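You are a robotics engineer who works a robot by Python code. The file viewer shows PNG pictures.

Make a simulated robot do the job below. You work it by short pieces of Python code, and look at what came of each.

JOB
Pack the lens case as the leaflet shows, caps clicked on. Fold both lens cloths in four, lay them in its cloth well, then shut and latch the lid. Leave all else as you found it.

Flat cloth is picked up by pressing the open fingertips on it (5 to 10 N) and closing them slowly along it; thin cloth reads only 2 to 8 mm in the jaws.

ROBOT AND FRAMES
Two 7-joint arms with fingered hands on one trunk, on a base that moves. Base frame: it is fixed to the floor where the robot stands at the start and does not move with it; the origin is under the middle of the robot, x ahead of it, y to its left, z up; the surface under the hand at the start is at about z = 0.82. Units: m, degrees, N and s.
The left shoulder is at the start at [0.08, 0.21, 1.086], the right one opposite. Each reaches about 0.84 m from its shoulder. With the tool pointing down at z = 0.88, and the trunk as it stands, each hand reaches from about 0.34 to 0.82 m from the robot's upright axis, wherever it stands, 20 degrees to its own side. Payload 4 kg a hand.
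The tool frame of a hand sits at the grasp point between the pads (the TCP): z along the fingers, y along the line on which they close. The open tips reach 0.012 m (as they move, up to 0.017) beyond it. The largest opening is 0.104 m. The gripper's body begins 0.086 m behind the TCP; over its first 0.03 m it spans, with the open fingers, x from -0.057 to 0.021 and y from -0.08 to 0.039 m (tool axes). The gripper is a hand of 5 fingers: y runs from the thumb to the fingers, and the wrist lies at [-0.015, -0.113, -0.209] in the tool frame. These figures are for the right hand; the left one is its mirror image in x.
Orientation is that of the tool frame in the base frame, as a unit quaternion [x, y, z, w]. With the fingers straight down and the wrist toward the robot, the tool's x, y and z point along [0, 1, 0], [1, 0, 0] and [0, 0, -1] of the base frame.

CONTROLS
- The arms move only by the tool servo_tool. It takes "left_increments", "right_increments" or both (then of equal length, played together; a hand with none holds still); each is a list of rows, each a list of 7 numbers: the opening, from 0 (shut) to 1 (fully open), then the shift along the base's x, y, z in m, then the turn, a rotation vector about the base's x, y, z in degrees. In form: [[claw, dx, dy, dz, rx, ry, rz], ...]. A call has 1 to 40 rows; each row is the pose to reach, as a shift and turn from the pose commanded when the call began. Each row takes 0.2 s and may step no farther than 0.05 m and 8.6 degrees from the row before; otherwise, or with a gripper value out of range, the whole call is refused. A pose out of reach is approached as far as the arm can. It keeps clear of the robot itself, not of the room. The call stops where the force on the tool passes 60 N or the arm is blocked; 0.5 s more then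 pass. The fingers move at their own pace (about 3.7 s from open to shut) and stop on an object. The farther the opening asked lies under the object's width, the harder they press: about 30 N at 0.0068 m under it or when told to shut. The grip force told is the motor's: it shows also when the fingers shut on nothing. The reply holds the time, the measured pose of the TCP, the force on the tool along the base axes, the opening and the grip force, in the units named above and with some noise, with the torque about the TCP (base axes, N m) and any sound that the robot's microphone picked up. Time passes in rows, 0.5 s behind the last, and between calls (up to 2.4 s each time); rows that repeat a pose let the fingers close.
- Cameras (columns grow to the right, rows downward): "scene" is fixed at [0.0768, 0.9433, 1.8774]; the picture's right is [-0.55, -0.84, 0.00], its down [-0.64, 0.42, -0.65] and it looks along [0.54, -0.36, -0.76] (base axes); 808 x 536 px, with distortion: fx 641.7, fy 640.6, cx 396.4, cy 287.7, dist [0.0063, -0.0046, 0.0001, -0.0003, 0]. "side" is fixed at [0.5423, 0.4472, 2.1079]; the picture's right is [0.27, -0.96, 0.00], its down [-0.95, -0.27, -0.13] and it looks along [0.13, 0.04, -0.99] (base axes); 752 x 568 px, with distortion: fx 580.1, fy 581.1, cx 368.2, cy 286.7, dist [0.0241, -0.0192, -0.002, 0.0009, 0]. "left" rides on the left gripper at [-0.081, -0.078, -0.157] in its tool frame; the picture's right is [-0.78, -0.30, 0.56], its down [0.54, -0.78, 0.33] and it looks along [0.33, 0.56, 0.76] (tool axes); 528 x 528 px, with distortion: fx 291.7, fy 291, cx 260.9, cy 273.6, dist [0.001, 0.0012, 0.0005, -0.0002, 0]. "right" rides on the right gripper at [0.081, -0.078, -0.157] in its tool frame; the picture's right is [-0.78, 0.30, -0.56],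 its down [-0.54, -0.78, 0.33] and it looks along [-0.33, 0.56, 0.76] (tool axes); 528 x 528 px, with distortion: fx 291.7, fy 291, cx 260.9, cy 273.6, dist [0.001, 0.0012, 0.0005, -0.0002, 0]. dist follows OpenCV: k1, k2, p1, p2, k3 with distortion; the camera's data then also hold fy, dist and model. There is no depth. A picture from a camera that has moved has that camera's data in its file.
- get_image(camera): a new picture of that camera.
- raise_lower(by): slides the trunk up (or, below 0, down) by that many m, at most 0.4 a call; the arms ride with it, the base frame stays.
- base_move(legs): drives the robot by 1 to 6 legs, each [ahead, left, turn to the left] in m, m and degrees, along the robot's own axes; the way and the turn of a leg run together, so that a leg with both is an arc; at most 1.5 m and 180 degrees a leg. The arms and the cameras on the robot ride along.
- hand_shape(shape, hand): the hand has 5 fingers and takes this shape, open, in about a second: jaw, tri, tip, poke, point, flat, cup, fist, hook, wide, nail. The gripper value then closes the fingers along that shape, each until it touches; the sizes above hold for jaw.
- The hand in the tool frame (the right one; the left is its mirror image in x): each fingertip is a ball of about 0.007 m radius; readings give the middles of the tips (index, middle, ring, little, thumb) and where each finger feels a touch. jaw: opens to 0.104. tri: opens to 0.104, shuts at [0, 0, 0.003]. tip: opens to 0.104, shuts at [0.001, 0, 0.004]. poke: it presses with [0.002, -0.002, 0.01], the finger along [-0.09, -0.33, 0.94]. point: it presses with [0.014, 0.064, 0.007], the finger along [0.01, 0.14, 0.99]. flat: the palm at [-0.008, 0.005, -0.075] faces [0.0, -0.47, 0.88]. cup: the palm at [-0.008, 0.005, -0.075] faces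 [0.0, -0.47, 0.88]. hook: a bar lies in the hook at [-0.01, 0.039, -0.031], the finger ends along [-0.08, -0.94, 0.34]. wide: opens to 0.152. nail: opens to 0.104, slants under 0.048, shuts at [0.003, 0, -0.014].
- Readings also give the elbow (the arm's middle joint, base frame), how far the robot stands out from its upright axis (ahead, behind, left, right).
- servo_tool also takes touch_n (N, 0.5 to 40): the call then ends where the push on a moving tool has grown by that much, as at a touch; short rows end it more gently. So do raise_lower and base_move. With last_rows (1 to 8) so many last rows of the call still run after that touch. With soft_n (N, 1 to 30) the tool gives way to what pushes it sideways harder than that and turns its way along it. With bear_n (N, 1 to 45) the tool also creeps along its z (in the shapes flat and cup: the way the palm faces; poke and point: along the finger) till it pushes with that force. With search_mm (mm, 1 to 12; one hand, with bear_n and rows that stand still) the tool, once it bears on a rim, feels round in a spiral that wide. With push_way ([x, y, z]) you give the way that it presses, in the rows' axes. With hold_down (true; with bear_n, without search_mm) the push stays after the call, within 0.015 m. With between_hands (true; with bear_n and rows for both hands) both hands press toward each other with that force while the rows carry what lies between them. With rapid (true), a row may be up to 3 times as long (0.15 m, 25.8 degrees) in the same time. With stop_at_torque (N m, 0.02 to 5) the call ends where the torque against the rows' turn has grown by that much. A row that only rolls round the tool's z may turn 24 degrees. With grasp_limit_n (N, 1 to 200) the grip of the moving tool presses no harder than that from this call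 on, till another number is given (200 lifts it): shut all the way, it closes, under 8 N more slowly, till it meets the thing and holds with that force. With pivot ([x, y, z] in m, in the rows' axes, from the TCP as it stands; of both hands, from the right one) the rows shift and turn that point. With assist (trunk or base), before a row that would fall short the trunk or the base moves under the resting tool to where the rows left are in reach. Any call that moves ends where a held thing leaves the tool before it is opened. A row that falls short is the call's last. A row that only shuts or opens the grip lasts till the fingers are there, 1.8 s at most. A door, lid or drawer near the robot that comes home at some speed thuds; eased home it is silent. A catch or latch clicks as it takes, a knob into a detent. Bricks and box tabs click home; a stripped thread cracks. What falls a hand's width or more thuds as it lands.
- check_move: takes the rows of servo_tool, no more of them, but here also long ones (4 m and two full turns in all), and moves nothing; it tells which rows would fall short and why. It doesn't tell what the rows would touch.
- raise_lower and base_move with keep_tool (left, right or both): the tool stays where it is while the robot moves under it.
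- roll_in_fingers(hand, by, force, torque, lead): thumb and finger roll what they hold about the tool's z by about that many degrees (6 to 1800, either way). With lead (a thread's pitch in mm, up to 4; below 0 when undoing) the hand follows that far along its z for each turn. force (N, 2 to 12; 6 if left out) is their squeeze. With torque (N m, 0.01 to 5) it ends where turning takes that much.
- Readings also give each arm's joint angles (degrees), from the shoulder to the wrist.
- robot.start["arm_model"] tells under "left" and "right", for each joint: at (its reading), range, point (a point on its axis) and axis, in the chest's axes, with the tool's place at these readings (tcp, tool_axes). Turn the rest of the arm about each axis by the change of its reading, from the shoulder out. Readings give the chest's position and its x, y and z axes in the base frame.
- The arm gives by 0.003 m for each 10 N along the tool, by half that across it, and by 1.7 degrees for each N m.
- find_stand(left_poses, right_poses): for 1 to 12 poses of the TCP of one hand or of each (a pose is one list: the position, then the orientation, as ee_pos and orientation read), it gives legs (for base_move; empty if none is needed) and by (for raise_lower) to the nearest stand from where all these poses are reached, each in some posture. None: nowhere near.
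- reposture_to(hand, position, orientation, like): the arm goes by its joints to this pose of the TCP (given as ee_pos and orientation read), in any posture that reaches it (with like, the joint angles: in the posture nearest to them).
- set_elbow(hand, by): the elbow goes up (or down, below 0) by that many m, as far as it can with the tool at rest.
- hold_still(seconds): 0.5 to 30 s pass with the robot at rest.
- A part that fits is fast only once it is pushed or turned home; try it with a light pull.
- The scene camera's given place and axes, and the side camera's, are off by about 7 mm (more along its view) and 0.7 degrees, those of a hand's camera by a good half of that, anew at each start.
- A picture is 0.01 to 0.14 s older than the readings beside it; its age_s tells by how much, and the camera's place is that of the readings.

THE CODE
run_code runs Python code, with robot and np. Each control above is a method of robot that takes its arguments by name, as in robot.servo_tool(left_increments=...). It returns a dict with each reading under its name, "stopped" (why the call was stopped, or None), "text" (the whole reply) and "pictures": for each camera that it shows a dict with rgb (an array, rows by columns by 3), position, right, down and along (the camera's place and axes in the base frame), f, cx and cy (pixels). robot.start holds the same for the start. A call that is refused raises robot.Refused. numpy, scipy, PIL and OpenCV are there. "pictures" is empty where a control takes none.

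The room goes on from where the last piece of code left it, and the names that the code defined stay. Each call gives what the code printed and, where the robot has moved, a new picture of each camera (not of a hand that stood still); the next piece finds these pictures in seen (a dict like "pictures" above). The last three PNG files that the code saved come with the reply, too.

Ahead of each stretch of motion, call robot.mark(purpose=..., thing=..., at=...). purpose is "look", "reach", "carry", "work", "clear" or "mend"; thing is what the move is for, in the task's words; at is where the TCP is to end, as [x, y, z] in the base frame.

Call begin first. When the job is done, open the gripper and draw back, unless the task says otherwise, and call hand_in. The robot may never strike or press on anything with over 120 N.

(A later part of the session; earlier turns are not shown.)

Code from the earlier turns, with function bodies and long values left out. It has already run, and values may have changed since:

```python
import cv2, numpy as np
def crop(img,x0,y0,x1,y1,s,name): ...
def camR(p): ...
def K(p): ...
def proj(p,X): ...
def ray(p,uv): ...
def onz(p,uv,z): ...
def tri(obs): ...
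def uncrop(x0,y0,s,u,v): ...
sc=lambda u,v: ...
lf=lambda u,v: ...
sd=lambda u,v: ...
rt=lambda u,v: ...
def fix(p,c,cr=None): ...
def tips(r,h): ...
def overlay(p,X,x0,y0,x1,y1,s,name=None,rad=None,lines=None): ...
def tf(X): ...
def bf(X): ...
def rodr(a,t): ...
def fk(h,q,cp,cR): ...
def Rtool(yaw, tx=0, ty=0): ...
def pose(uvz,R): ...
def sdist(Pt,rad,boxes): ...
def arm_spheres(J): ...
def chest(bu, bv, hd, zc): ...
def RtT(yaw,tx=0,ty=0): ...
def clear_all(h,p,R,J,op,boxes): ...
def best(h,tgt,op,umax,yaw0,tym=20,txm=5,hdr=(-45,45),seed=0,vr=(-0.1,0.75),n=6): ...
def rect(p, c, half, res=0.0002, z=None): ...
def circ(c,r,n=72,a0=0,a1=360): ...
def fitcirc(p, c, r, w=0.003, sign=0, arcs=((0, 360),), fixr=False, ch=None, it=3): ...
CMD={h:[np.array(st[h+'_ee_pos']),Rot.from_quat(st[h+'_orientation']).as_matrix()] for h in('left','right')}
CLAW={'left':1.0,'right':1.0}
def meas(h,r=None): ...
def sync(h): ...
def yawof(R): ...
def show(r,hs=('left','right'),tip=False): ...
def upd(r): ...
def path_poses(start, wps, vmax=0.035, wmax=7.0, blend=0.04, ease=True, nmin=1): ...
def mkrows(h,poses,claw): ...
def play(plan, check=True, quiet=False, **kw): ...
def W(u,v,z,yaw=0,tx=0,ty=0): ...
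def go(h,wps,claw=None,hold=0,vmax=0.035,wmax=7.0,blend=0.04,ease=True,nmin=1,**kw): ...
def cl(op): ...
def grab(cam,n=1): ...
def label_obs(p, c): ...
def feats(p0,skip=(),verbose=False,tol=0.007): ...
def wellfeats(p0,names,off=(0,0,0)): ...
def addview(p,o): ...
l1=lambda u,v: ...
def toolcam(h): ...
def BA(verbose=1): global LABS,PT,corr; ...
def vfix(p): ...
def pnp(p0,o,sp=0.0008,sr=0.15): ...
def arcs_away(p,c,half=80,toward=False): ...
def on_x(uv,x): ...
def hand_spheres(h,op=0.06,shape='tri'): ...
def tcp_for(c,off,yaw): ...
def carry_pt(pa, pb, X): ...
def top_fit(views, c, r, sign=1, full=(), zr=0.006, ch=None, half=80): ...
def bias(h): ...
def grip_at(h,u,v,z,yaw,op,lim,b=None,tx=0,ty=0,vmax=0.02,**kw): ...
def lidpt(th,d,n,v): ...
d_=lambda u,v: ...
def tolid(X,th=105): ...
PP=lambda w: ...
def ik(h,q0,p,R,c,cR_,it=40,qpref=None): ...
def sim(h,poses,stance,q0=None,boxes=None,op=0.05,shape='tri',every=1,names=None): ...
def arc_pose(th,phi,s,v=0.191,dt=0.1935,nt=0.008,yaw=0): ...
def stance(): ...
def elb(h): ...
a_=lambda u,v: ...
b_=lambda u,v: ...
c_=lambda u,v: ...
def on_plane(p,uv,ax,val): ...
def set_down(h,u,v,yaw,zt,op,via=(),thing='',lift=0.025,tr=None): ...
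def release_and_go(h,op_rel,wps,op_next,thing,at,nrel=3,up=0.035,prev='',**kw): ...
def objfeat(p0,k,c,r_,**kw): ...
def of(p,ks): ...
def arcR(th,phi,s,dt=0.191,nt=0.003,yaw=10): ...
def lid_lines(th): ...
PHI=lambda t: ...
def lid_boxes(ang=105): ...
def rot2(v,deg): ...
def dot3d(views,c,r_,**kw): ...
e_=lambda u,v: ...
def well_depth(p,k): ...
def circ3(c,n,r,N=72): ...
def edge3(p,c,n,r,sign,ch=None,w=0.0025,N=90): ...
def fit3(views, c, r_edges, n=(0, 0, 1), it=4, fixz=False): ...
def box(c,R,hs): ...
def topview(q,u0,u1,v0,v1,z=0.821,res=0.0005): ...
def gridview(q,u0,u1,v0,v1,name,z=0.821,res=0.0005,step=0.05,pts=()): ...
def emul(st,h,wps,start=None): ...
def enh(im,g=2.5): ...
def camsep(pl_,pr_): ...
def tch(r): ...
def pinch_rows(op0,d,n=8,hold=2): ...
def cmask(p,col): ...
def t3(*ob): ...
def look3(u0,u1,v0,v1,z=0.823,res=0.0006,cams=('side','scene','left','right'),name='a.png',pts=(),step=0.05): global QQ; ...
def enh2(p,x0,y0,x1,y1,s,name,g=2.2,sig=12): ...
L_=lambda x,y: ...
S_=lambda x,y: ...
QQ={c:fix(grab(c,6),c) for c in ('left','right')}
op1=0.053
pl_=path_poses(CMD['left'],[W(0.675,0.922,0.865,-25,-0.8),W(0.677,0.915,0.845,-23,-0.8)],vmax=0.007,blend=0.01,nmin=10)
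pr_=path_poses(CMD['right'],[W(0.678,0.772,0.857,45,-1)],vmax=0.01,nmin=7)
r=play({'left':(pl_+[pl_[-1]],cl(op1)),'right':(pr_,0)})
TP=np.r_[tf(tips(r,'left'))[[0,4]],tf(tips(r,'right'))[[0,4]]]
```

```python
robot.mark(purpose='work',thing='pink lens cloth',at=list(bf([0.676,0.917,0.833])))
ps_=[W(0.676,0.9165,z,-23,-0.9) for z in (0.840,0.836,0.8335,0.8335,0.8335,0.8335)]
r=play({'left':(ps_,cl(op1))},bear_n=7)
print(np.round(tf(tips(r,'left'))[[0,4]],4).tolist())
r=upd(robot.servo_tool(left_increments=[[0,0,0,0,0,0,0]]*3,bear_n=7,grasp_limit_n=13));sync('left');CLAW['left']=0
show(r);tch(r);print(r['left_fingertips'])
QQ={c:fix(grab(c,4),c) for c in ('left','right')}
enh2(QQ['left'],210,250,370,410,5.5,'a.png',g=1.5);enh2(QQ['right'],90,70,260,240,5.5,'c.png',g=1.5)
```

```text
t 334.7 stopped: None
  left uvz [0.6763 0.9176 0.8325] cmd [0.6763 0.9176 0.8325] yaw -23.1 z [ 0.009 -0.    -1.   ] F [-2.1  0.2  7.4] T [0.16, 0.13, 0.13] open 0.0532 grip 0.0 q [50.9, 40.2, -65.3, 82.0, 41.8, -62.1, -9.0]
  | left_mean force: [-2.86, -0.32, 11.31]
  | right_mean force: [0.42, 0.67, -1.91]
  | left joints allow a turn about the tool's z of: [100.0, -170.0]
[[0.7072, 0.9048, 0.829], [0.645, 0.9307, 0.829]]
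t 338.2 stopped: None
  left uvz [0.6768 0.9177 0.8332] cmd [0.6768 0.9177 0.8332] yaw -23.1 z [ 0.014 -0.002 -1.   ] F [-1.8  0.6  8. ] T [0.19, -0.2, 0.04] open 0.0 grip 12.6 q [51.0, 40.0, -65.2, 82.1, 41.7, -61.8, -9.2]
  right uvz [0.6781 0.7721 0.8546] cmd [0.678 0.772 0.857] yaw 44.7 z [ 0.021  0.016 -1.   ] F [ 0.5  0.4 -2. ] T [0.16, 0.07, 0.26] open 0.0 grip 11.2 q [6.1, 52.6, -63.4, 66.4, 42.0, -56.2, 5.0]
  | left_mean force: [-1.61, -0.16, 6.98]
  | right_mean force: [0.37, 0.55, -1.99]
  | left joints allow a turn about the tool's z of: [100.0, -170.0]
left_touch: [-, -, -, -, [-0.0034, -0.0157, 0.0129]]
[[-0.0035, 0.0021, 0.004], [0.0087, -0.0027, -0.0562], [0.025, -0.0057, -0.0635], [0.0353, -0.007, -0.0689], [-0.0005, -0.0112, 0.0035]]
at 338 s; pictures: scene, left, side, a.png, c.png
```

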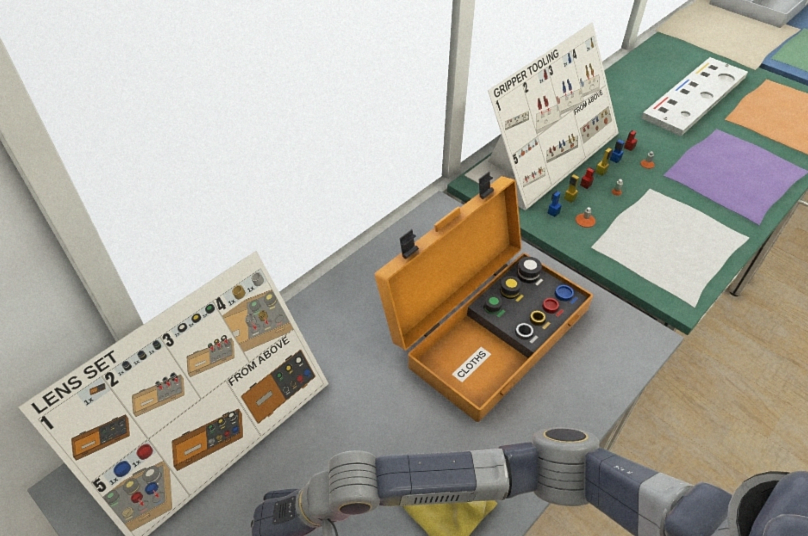

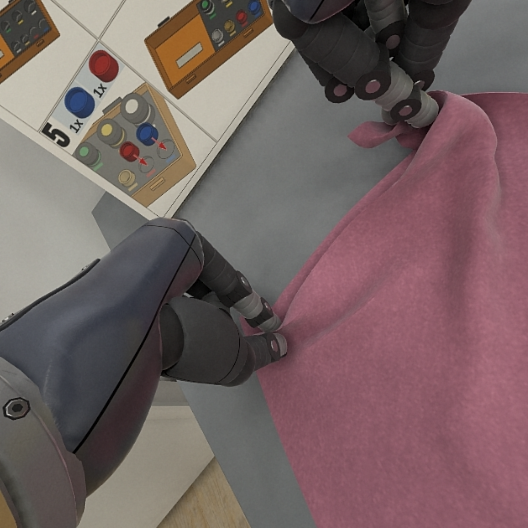

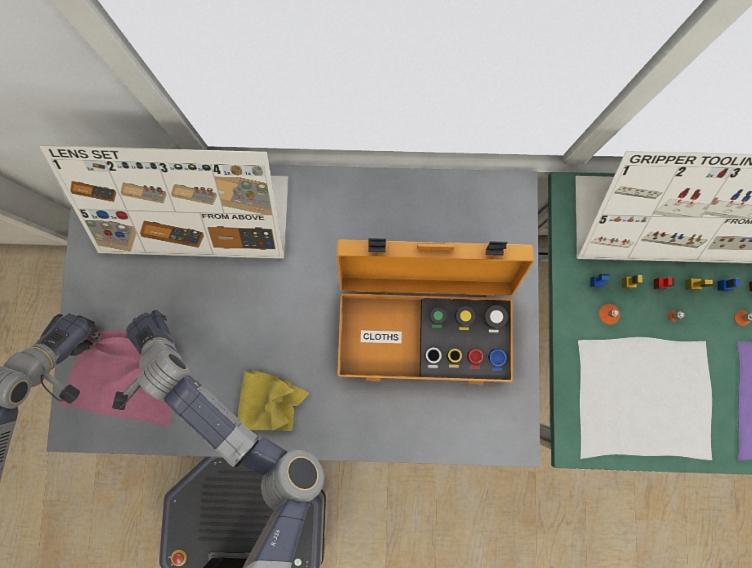

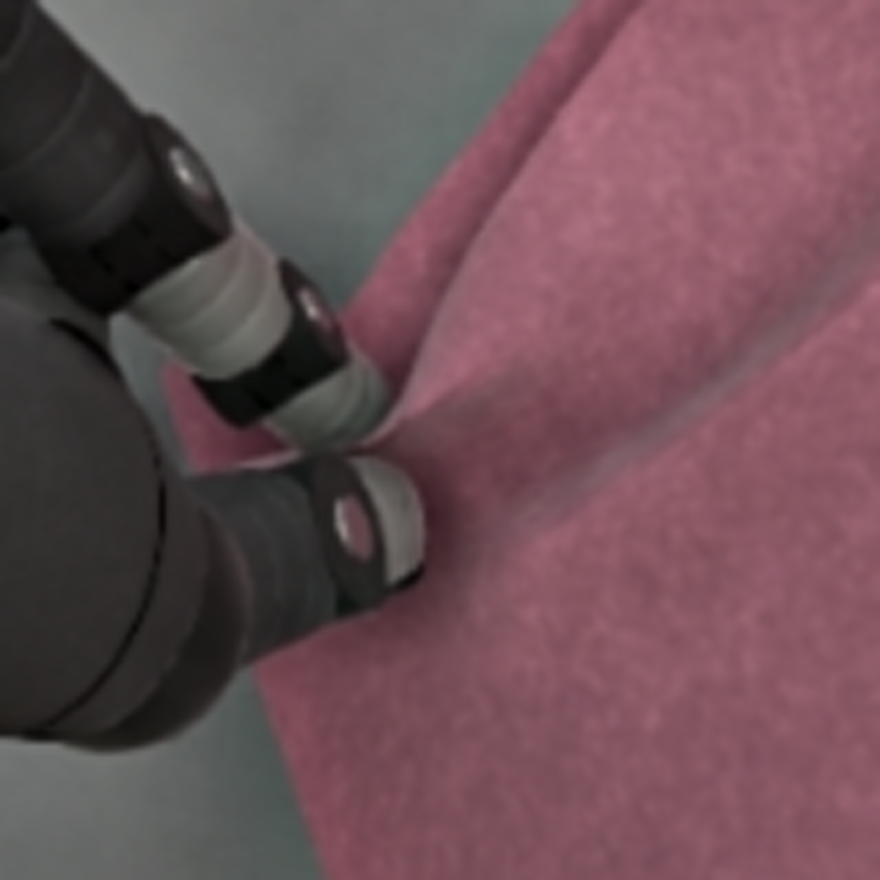

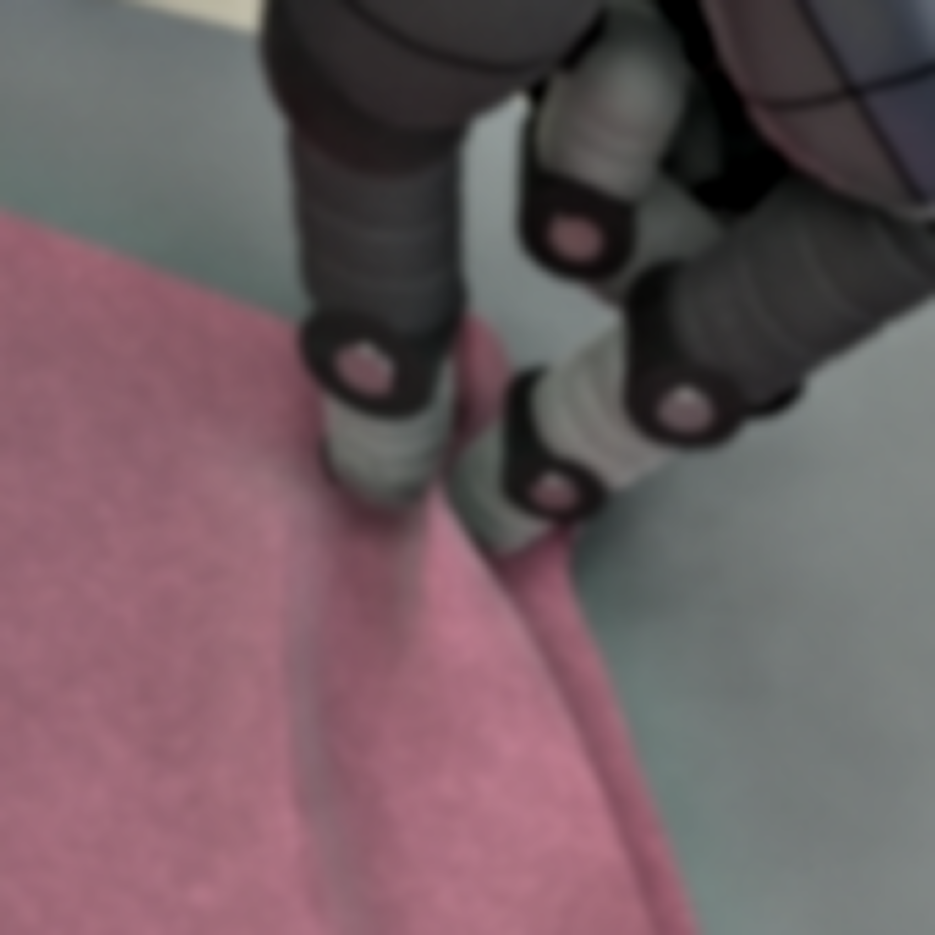

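```python
CMD['left'][0]=CMD['left'][0]-[0,0,0.002]
robot.mark(purpose='work',thing='pink lens cloth',at=list(bf([0.668,0.765,0.90])))
pr_=path_poses(CMD['right'],[W(0.677,0.771,0.868,43),W(0.668,0.765,0.903,38,-2)],vmax=0.012,blend=0.02,nmin=7)
pl_=path_poses(CMD['left'],[W(0.676,0.917,0.858,-24),W(0.668,0.920,0.90,-28,-2)],vmax=0.012,blend=0.02,nmin=len(pr_))
r=play({'left':(pl_,0),'right':(pr_,0)})
print(r['right_fingertips'],r['left_fingertips'])
```

```text
t 340.3 stopped: None
  left uvz [0.6678 0.9204 0.8987] cmd [0.668 0.92  0.9  ] yaw -28.0 z [ 0.028 -0.014 -1.   ] F [-0.2  1.6 -1.1] T [-0.09, -0.14, -0.02] open 0.0 grip 13.6 q [52.2, 45.1, -61.5, 88.9, 48.8, -70.8, -11.7]
  right uvz [0.6681 0.7652 0.8997] cmd [0.668 0.765 0.903] yaw 38.1 z [ 0.027  0.02  -0.999] F [-1.3 -1.  -3.2] T [0.59, -0.27, -0.03] open 0.0 grip 11.3 q [7.7, 53.5, -61.9, 75.8, 36.0, -65.0, 16.5]
  | left joints allow a turn about the tool's z of: [150.0, -110.0]
  | right joints allow a turn about the tool's z of: [120.0, -90.0]
[[0.004, -0.0094, -0.0001], [-0.0094, -0.0002, -0.0576], [-0.0248, -0.0043, -0.0661], [-0.0366, -0.0056, -0.0704], [-0.0079, 0.0037, 0.0002]] [[-0.0035, 0.0021, 0.004], [0.0094, -0.0021, -0.0592], [0.0251, -0.0046, -0.0661], [0.0364, -0.0059, -0.0704], [-0.0005, -0.0112, 0.0035]]
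at 340 s; pictures: scene, right, left, side
```

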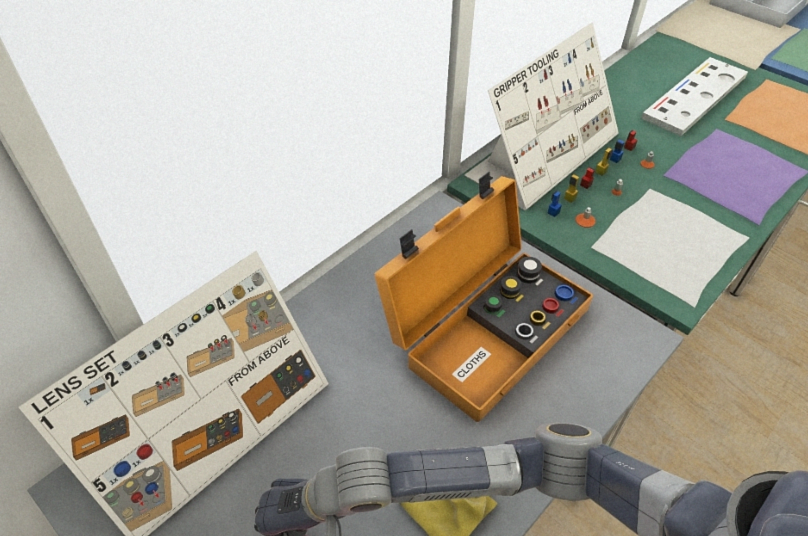

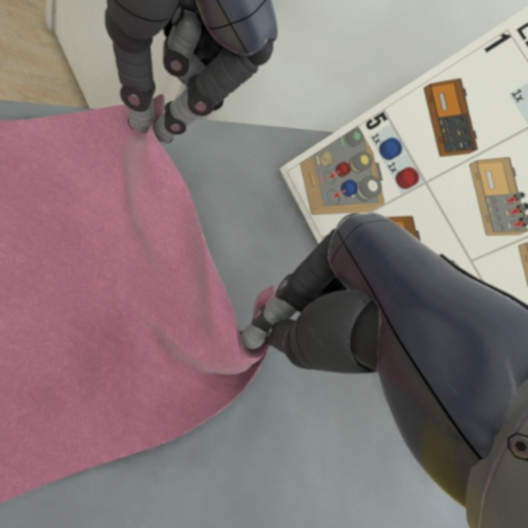

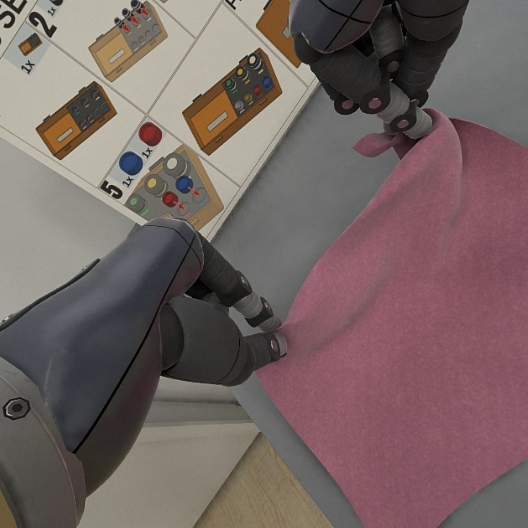

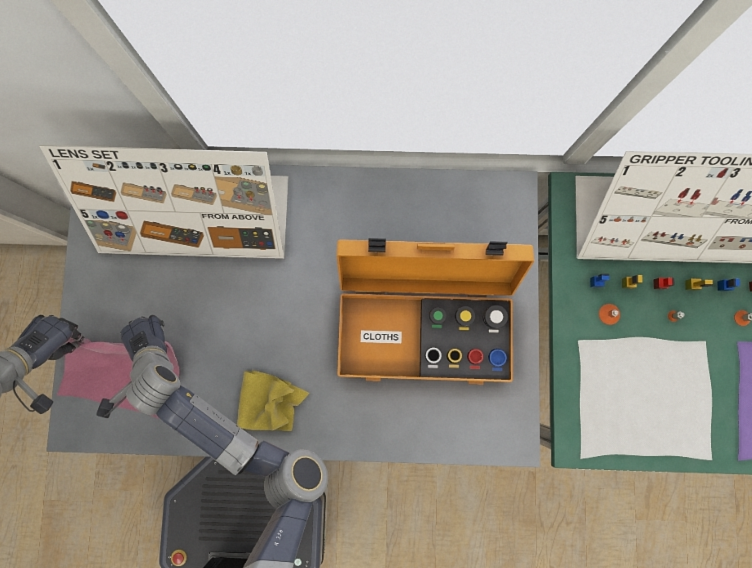

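```python
robot.mark(purpose='work',thing='pink lens cloth',at=list(bf([0.675,0.73,1.052])))
pr_=path_poses(CMD['right'],[W(0.66,0.748,0.98,36,-8),W(0.675,0.730,1.055,36,-12)],vmax=0.022,blend=0.03)
pl_=path_poses(CMD['left'],[W(0.66,0.910,0.978,-33,-8),W(0.675,0.896,1.052,-36,-12)],vmax=0.022,blend=0.03,nmin=len(pr_))
print(len(pl_),len(pr_),camsep(pl_,pr_))
r=play({'left':(pl_+[pl_[-1]]*2,0),'right':(pr_,0)})
print(r['right_fingertips'],r['left_fingertips'])
QQ={c:fix(grab(c,4),c) for c in ('left','right')}
enh2(QQ['left'],230,100,528,460,3,'a.png',g=1.5);enh2(QQ['right'],0,100,300,480,3,'b.png',g=1.5)
```

```text
9 9 0.11455340161250516
t 342.7 stopped: None
  left uvz [0.6747 0.8959 1.0509] cmd [0.675 0.896 1.052] yaw -35.9 z [ 0.168 -0.123 -0.978] F [-2.6  0.1  0.5] T [0.13, -0.31, 0.03] open 0.0 grip 13.0 q [49.1, 59.6, -51.0, 94.6, 65.0, -77.3, -10.3]
  right uvz [0.6751 0.7304 1.0522] cmd [0.675 0.73  1.055] yaw 35.8 z [ 0.165  0.123 -0.978] F [-1.6  2.2 -4.6] T [0.35, -0.44, -0.27] open 0.0 grip 11.2 q [13.8, 62.9, -53.4, 90.4, 40.9, -75.9, 19.1]
  | left_mean force: [-2.28, -0.64, 0.63]
  | right_mean force: [-2.17, 1.67, -4.6]
  | left joints allow a turn about the tool's z of: [150.0, -180.0]
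  | right joints allow a turn about the tool's z of: [80.0, -120.0]
[[0.004, -0.0094, -0.0001], [-0.0094, -0.0002, -0.0576], [-0.0248, -0.0043, -0.0661], [-0.0366, -0.0056, -0.0704], [-0.0079, 0.0037, 0.0002]] [[-0.0035, 0.0021, 0.004], [0.0094, -0.0021, -0.0592], [0.0251, -0.0046, -0.0661], [0.0364, -0.0059, -0.0704], [-0.0005, -0.0112, 0.0035]]
at 343 s; pictures: scene, right, left, side, a.png, b.png
```

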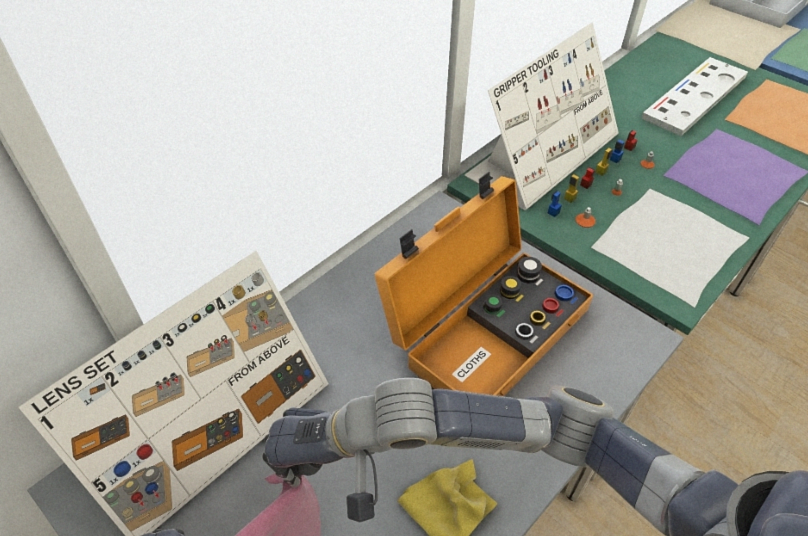

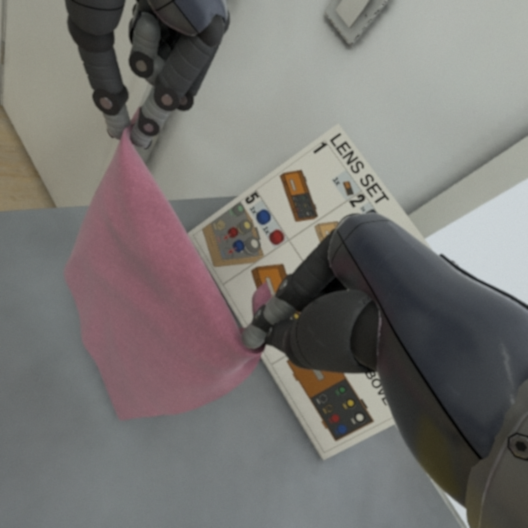

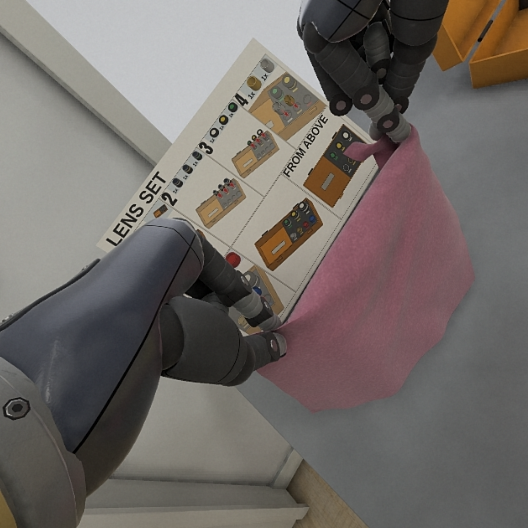

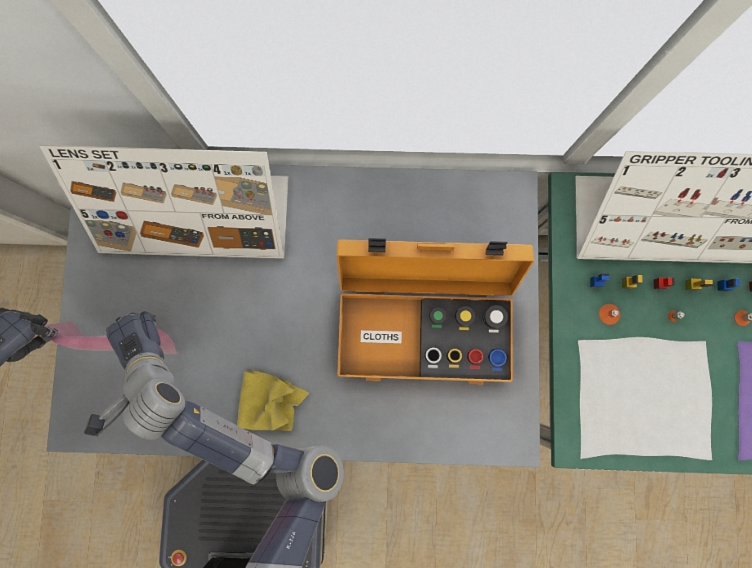

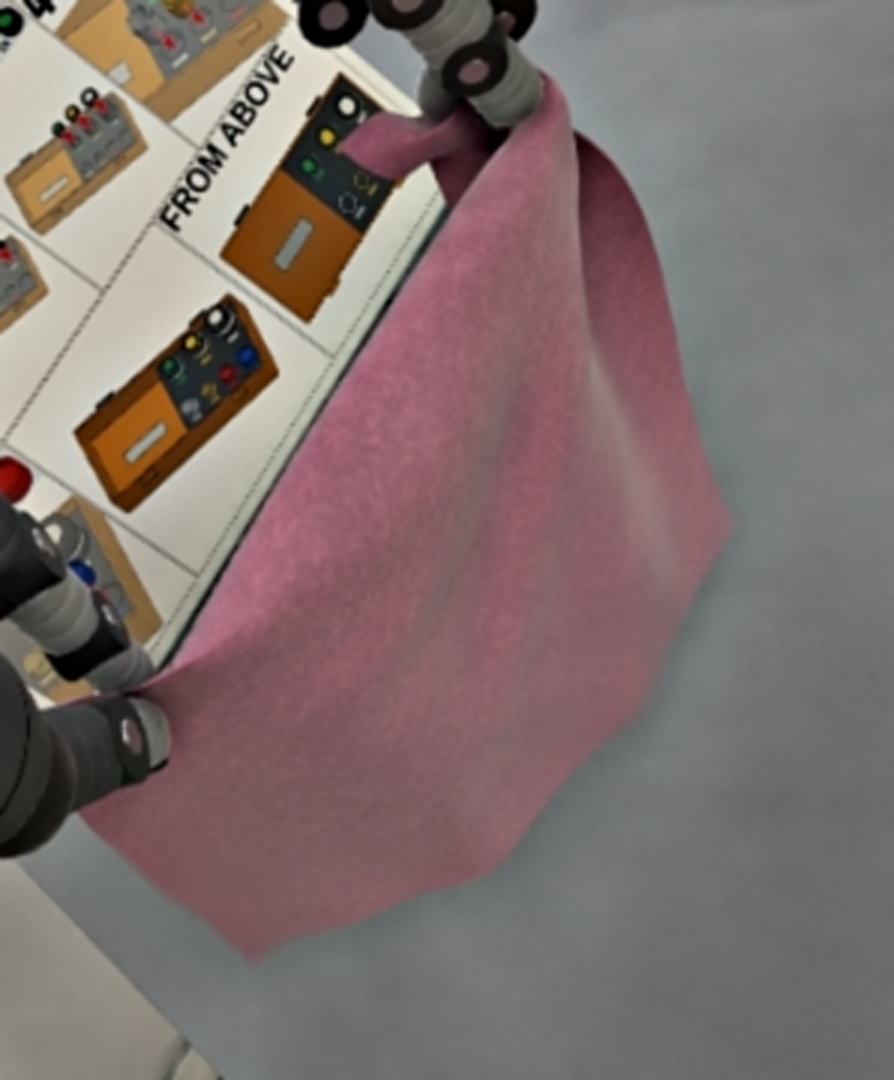

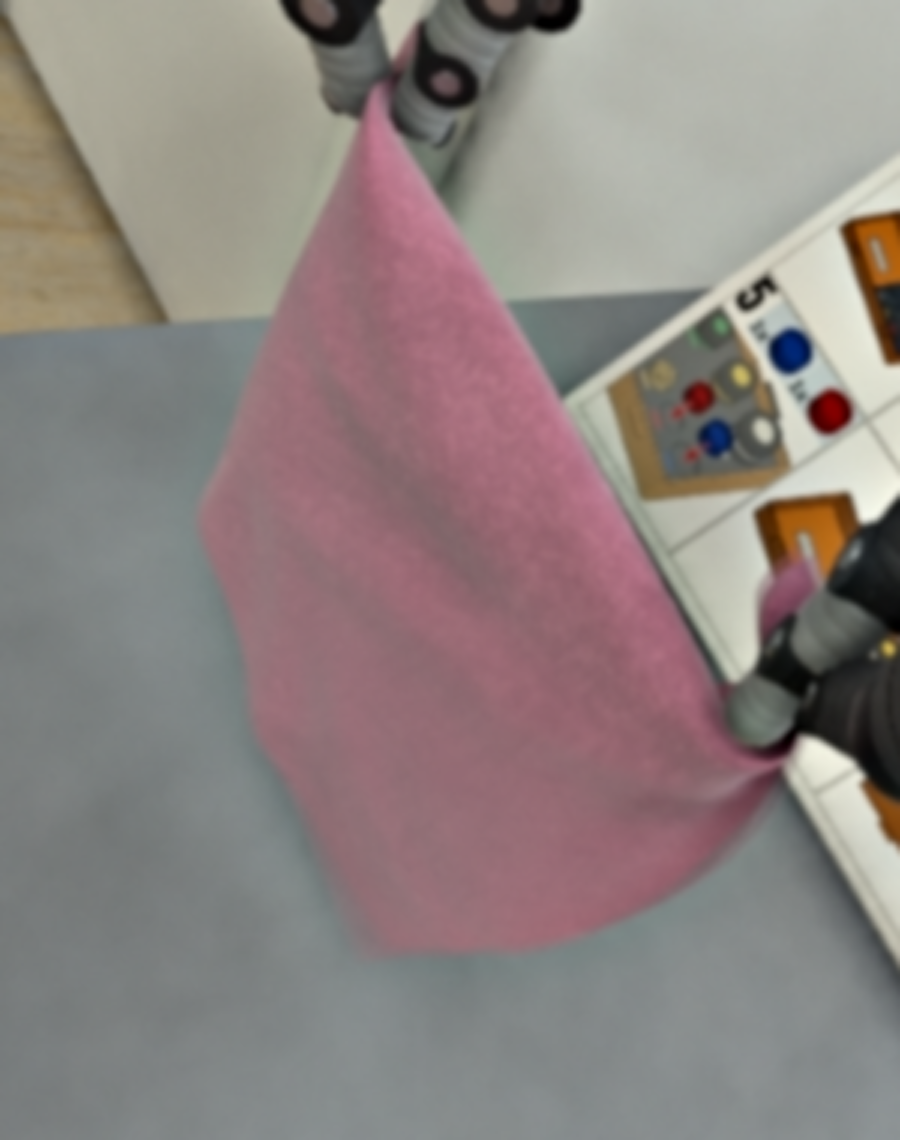

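```python
QQ={c:fix(grab(c,3),c) for c in ('left','right')}
L_=lambda x,y:(230+x/3,100+y/3);R_=lambda x,y:(x/3,100+y/3)
t3((QQ['left'],L_(252,965)),(QQ['right'],R_(200,520)));t3((QQ['left'],L_(735,520)),(QQ['right'],R_(368,955)));t3((QQ['left'],L_(497,868)),(QQ['right'],R_(250,720)))
enh2(QQ['left'],230,100,528,460,3,'a.png',g=1.5)
```

```text
[0.7172 0.9512 0.7799] [[28.4, 4.5], [18.7, -20.4]]
[0.6423 0.7248 0.8502] [[-0.8, -0.3], [-0.7, 0.5]]
[0.7152 0.8655 0.6498] [[6.6, 3.1], [6.2, -3.8]]
at 344 s; pictures: a.png
```

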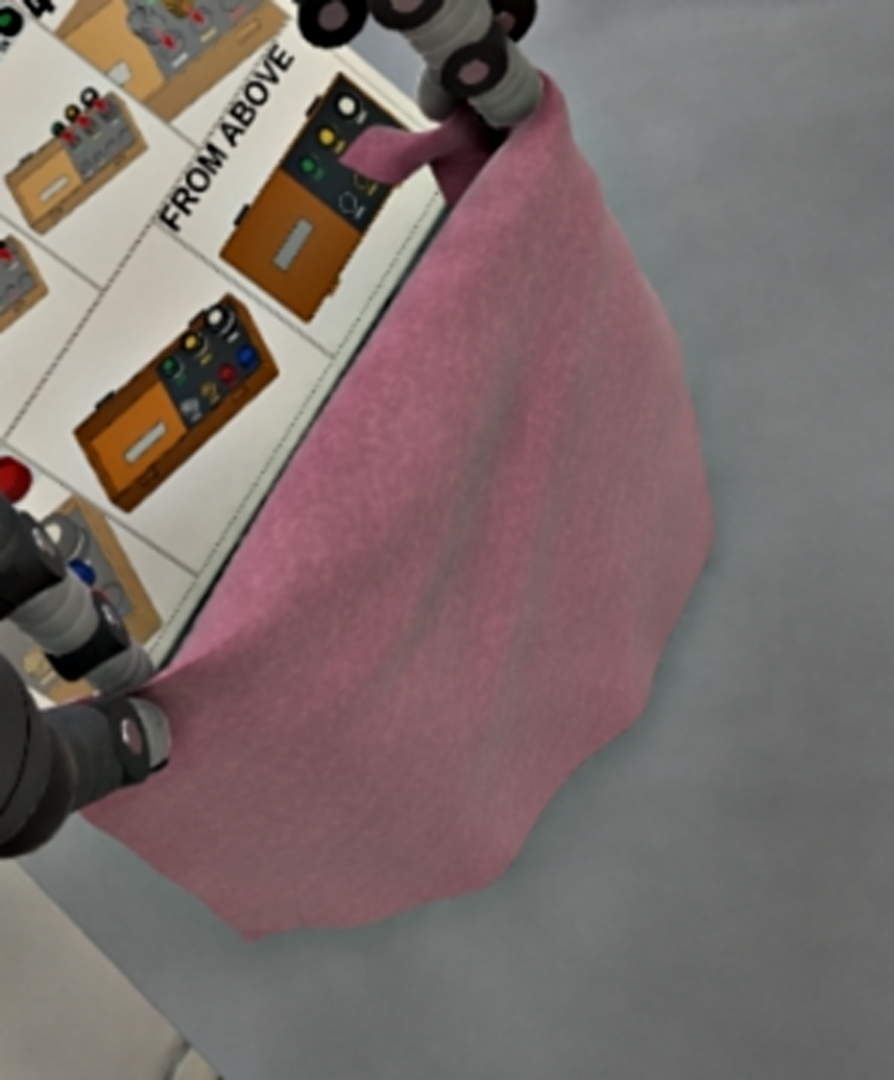

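```python
for z in (0.822,0.835,0.85,0.865):
    X=tf(onz(QQ['left'],np.array(L_(248,938)),z));X=np.ravel(X);print(z,np.round(X,3),'d to pinch %.3f'%np.linalg.norm(X-[0.671,0.899,1.043]),'d to R corner %.3f'%np.linalg.norm(X-[0.642,0.725,0.85]))
    for pt in ((497,882),(643,712)):
        print('    ',np.round(np.ravel(tf(onz(QQ['left'],np.array(L_(*pt)),z))),3))
ps=grab('side',3);crop(ps['rgb'],20,290,200,400,5,'a.png')
```

```text
0.822 [0.74  0.956 0.822] d to pinch 0.238 d to R corner 0.252
     [0.664 0.88  0.822]
     [0.648 0.797 0.822]
0.835 [0.733 0.954 0.835] d to pinch 0.224 d to R corner 0.247
     [0.66  0.881 0.835]
     [0.644 0.801 0.835]
0.85 [0.725 0.951 0.85 ] d to pinch 0.207 d to R corner 0.241
     [0.655 0.881 0.85 ]
     [0.639 0.805 0.85 ]
0.865 [0.717 0.949 0.865] d to pinch 0.190 d to R corner 0.236
     [0.65  0.882 0.865]
     [0.635 0.809 0.865]
at 344 s; pictures: a.png
```

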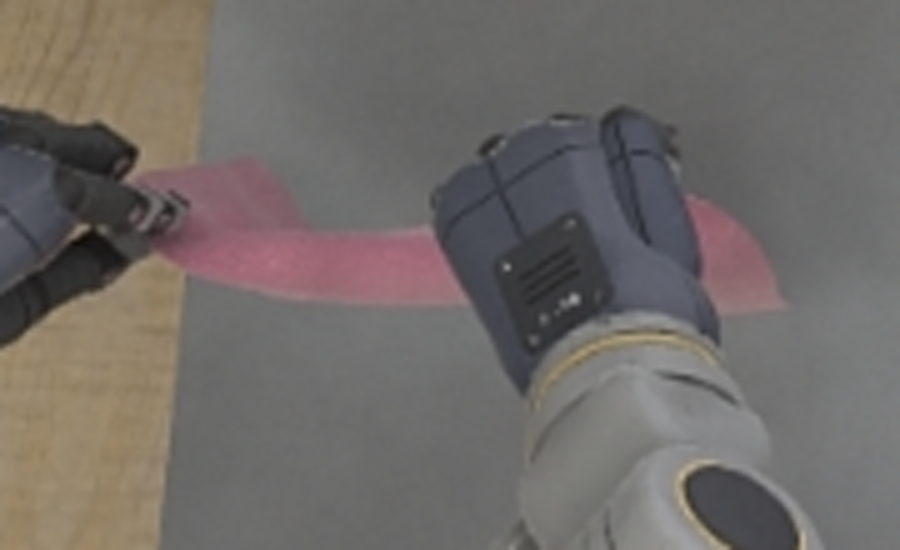

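```python
t3((QQ['left'],L_(248,938)),(fix(ps,'side'),(70,321.5)))
robot.mark(purpose='work',thing='pink lens cloth',at=list(bf([0.60,0.73,0.985])))
pr_=path_poses(CMD['right'],[W(0.665,0.730,1.02,36,-8),W(0.60,0.730,0.985,36,-5)],vmax=0.016,blend=0.02,nmin=9)
pl_=path_poses(CMD['left'],[W(0.662,0.896,1.015,-33,-8),W(0.595,0.896,0.98,-32,-5)],vmax=0.016,blend=0.02,nmin=len(pr_))
print(len(pl_),len(pr_),camsep(pl_,pr_))
r=play({'left':(pl_,0),'right':(pr_,0)})
look3(0.46,0.74,0.66,1.0,cams=('side','left','right'))
```

```text
[0.7031 0.9443 0.8895] [[0.4, -0.1], [-0.2, -0.1]]
9 9 0.13576412247784372
t 346.4 stopped: None
  left uvz [0.5943 0.896  0.9784] cmd [0.595 0.896 0.98 ] yaw -31.9 z [ 0.07  -0.045 -0.997] F [-1.4  0.1  0.6] T [0.1, -0.1, 0.08] open 0.0 grip 12.9 q [59.9, 46.2, -61.4, 110.4, 54.0, -82.7, -4.7]
  right uvz [0.6008 0.7306 0.9818] cmd [0.6   0.73  0.985] yaw 35.5 z [ 0.075  0.05  -0.996] F [ 0.1  0.6 -1.2] T [0.23, 0.11, 0.36] open 0.0 grip 11.3 q [16.6, 52.7, -61.6, 101.3, 33.8, -81.5, 25.5]
  | left joints allow a turn about the tool's z of: [180.0, -70.0]
  | right joints allow a turn about the tool's z of: [60.0, -180.0]
at 347 s; pictures: scene, right, left, side, a.png
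```

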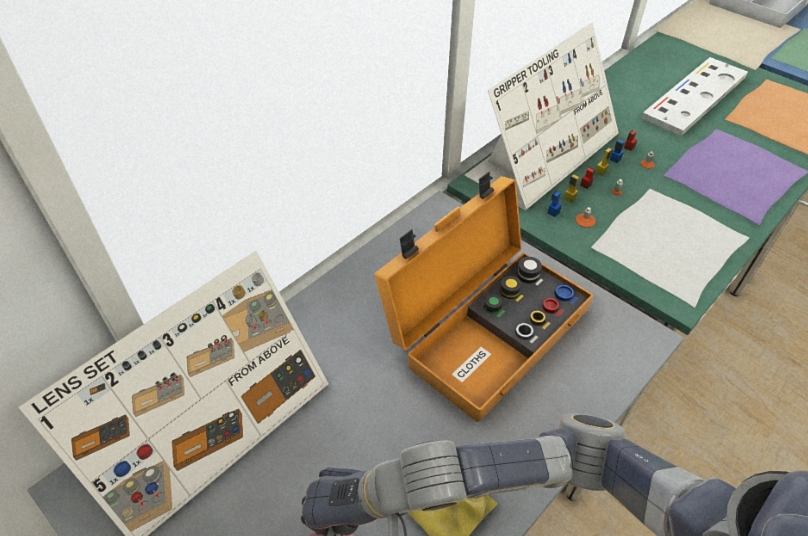

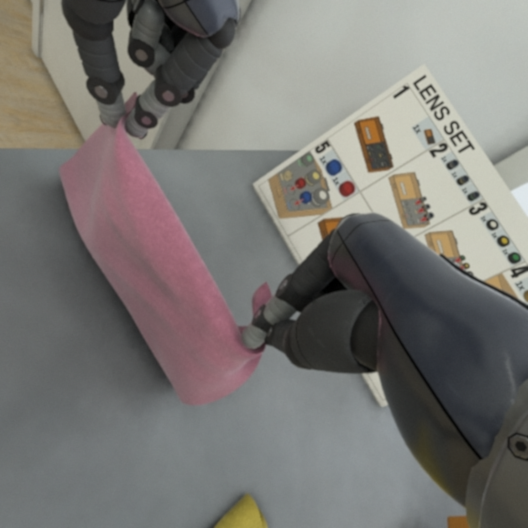

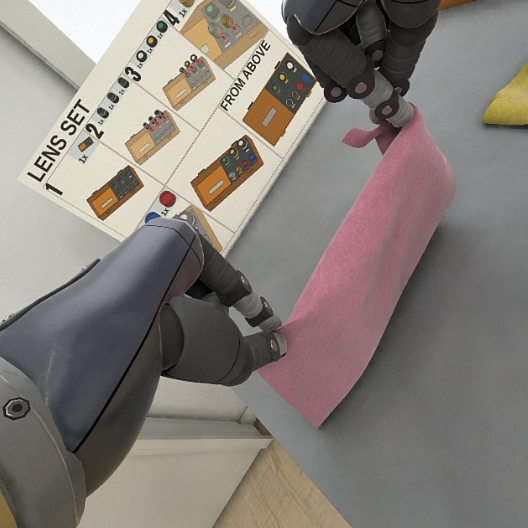

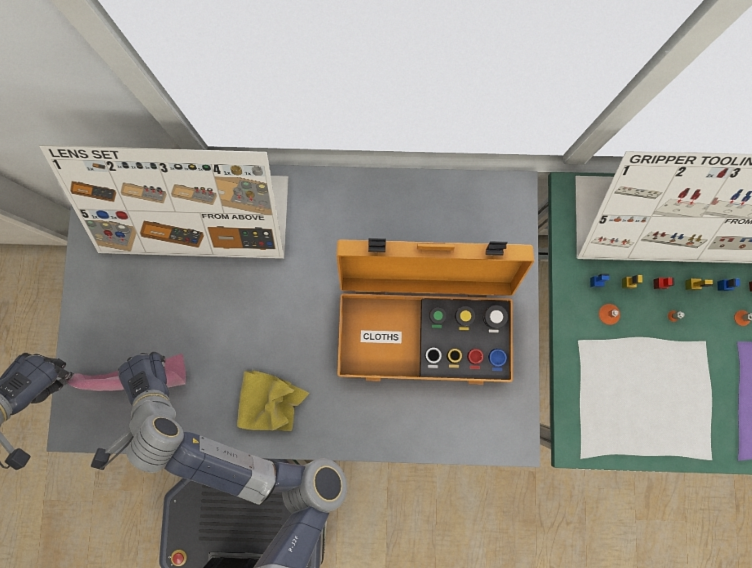

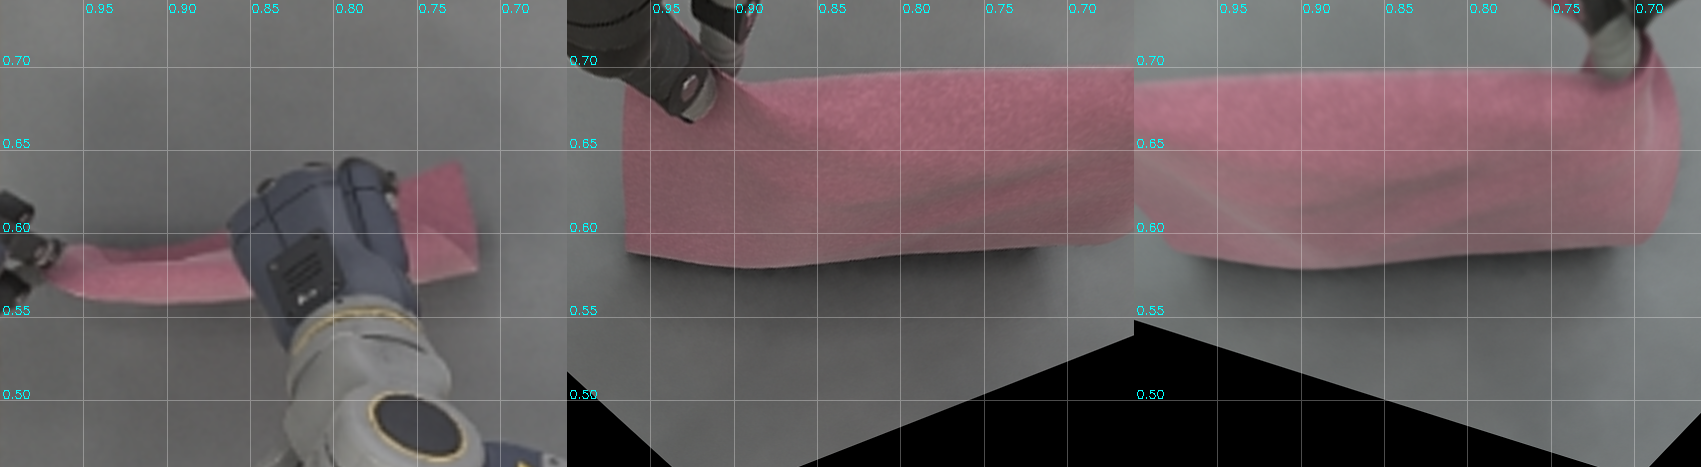

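```python
robot.mark(purpose='work',thing='pink lens cloth',at=list(bf([0.575,0.745,0.86])))
pl_=path_poses(CMD['left'],[W(0.555,0.903,0.955,-28,-4),W(0.462,0.893,0.872,-20,-3)],vmax=0.016,blend=0.02,nmin=11)
pr_=path_poses(CMD['right'],[W(0.575,0.738,0.965,40,-4),W(0.502,0.732,0.903,46,-3)],vmax=0.016,blend=0.02,nmin=len(pl_))
pl2=path_poses(pl_[-1],[W(0.495,0.898,0.868,-18,-2),W(0.522,0.904,0.856,-16,-1)],vmax=0.016,blend=0.02,nmin=8)
pr2=path_poses(pr_[-1],[W(0.54,0.739,0.895,46,-2),W(0.565,0.744,0.877,46,-1.5),W(0.577,0.746,0.860,46,-1.5)],vmax=0.016,blend=0.02,nmin=len(pl2))
print(len(pl_),len(pr_),len(pl2),len(pr2),camsep(pl_+pl2,pr_+pr2),max(np.linalg.norm(a[0]-b[0]) for a,b in zip(pl_+pl2,pr_+pr2)))
r=play({'left':(pl_+pl2,0),'right':(pr_+pr2,0)})
look3(0.43,0.70,0.66,1.0,cams=('side','left','right'))
enh2(QQ['left'],230,70,528,460,2.6,'b.png',g=1.8)
```

```text
13 13 8 8 0.11234343771789568 0.16876611034209435
t 351.2 stopped: None
  left uvz [0.521  0.9037 0.8543] cmd [0.522 0.904 0.856] yaw -16.1 z [ 0.017 -0.002 -1.   ] F [-1.7 -1.  -0.2] T [0.16, -0.18, 0.33] open 0.0 grip 13.4 q [88.1, 48.1, -109.7, 118.7, 30.5, -60.3, 23.0]
  right uvz [0.5767 0.7465 0.8571] cmd [0.577 0.746 0.86 ] yaw 45.8 z [ 0.019  0.022 -1.   ] F [-2.2  1.4 -0.6] T [-0.06, -0.3, 0.02] open 0.0 grip 10.8 q [21.4, 40.8, -73.6, 92.8, 31.9, -64.9, 12.7]
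  | left joints allow a turn about the tool's z of: [210.0, -80.0]
  | right joints allow a turn about the tool's z of: [100.0, -170.0]
at 351 s; pictures: scene, right, left, side, a.png, b.png
```

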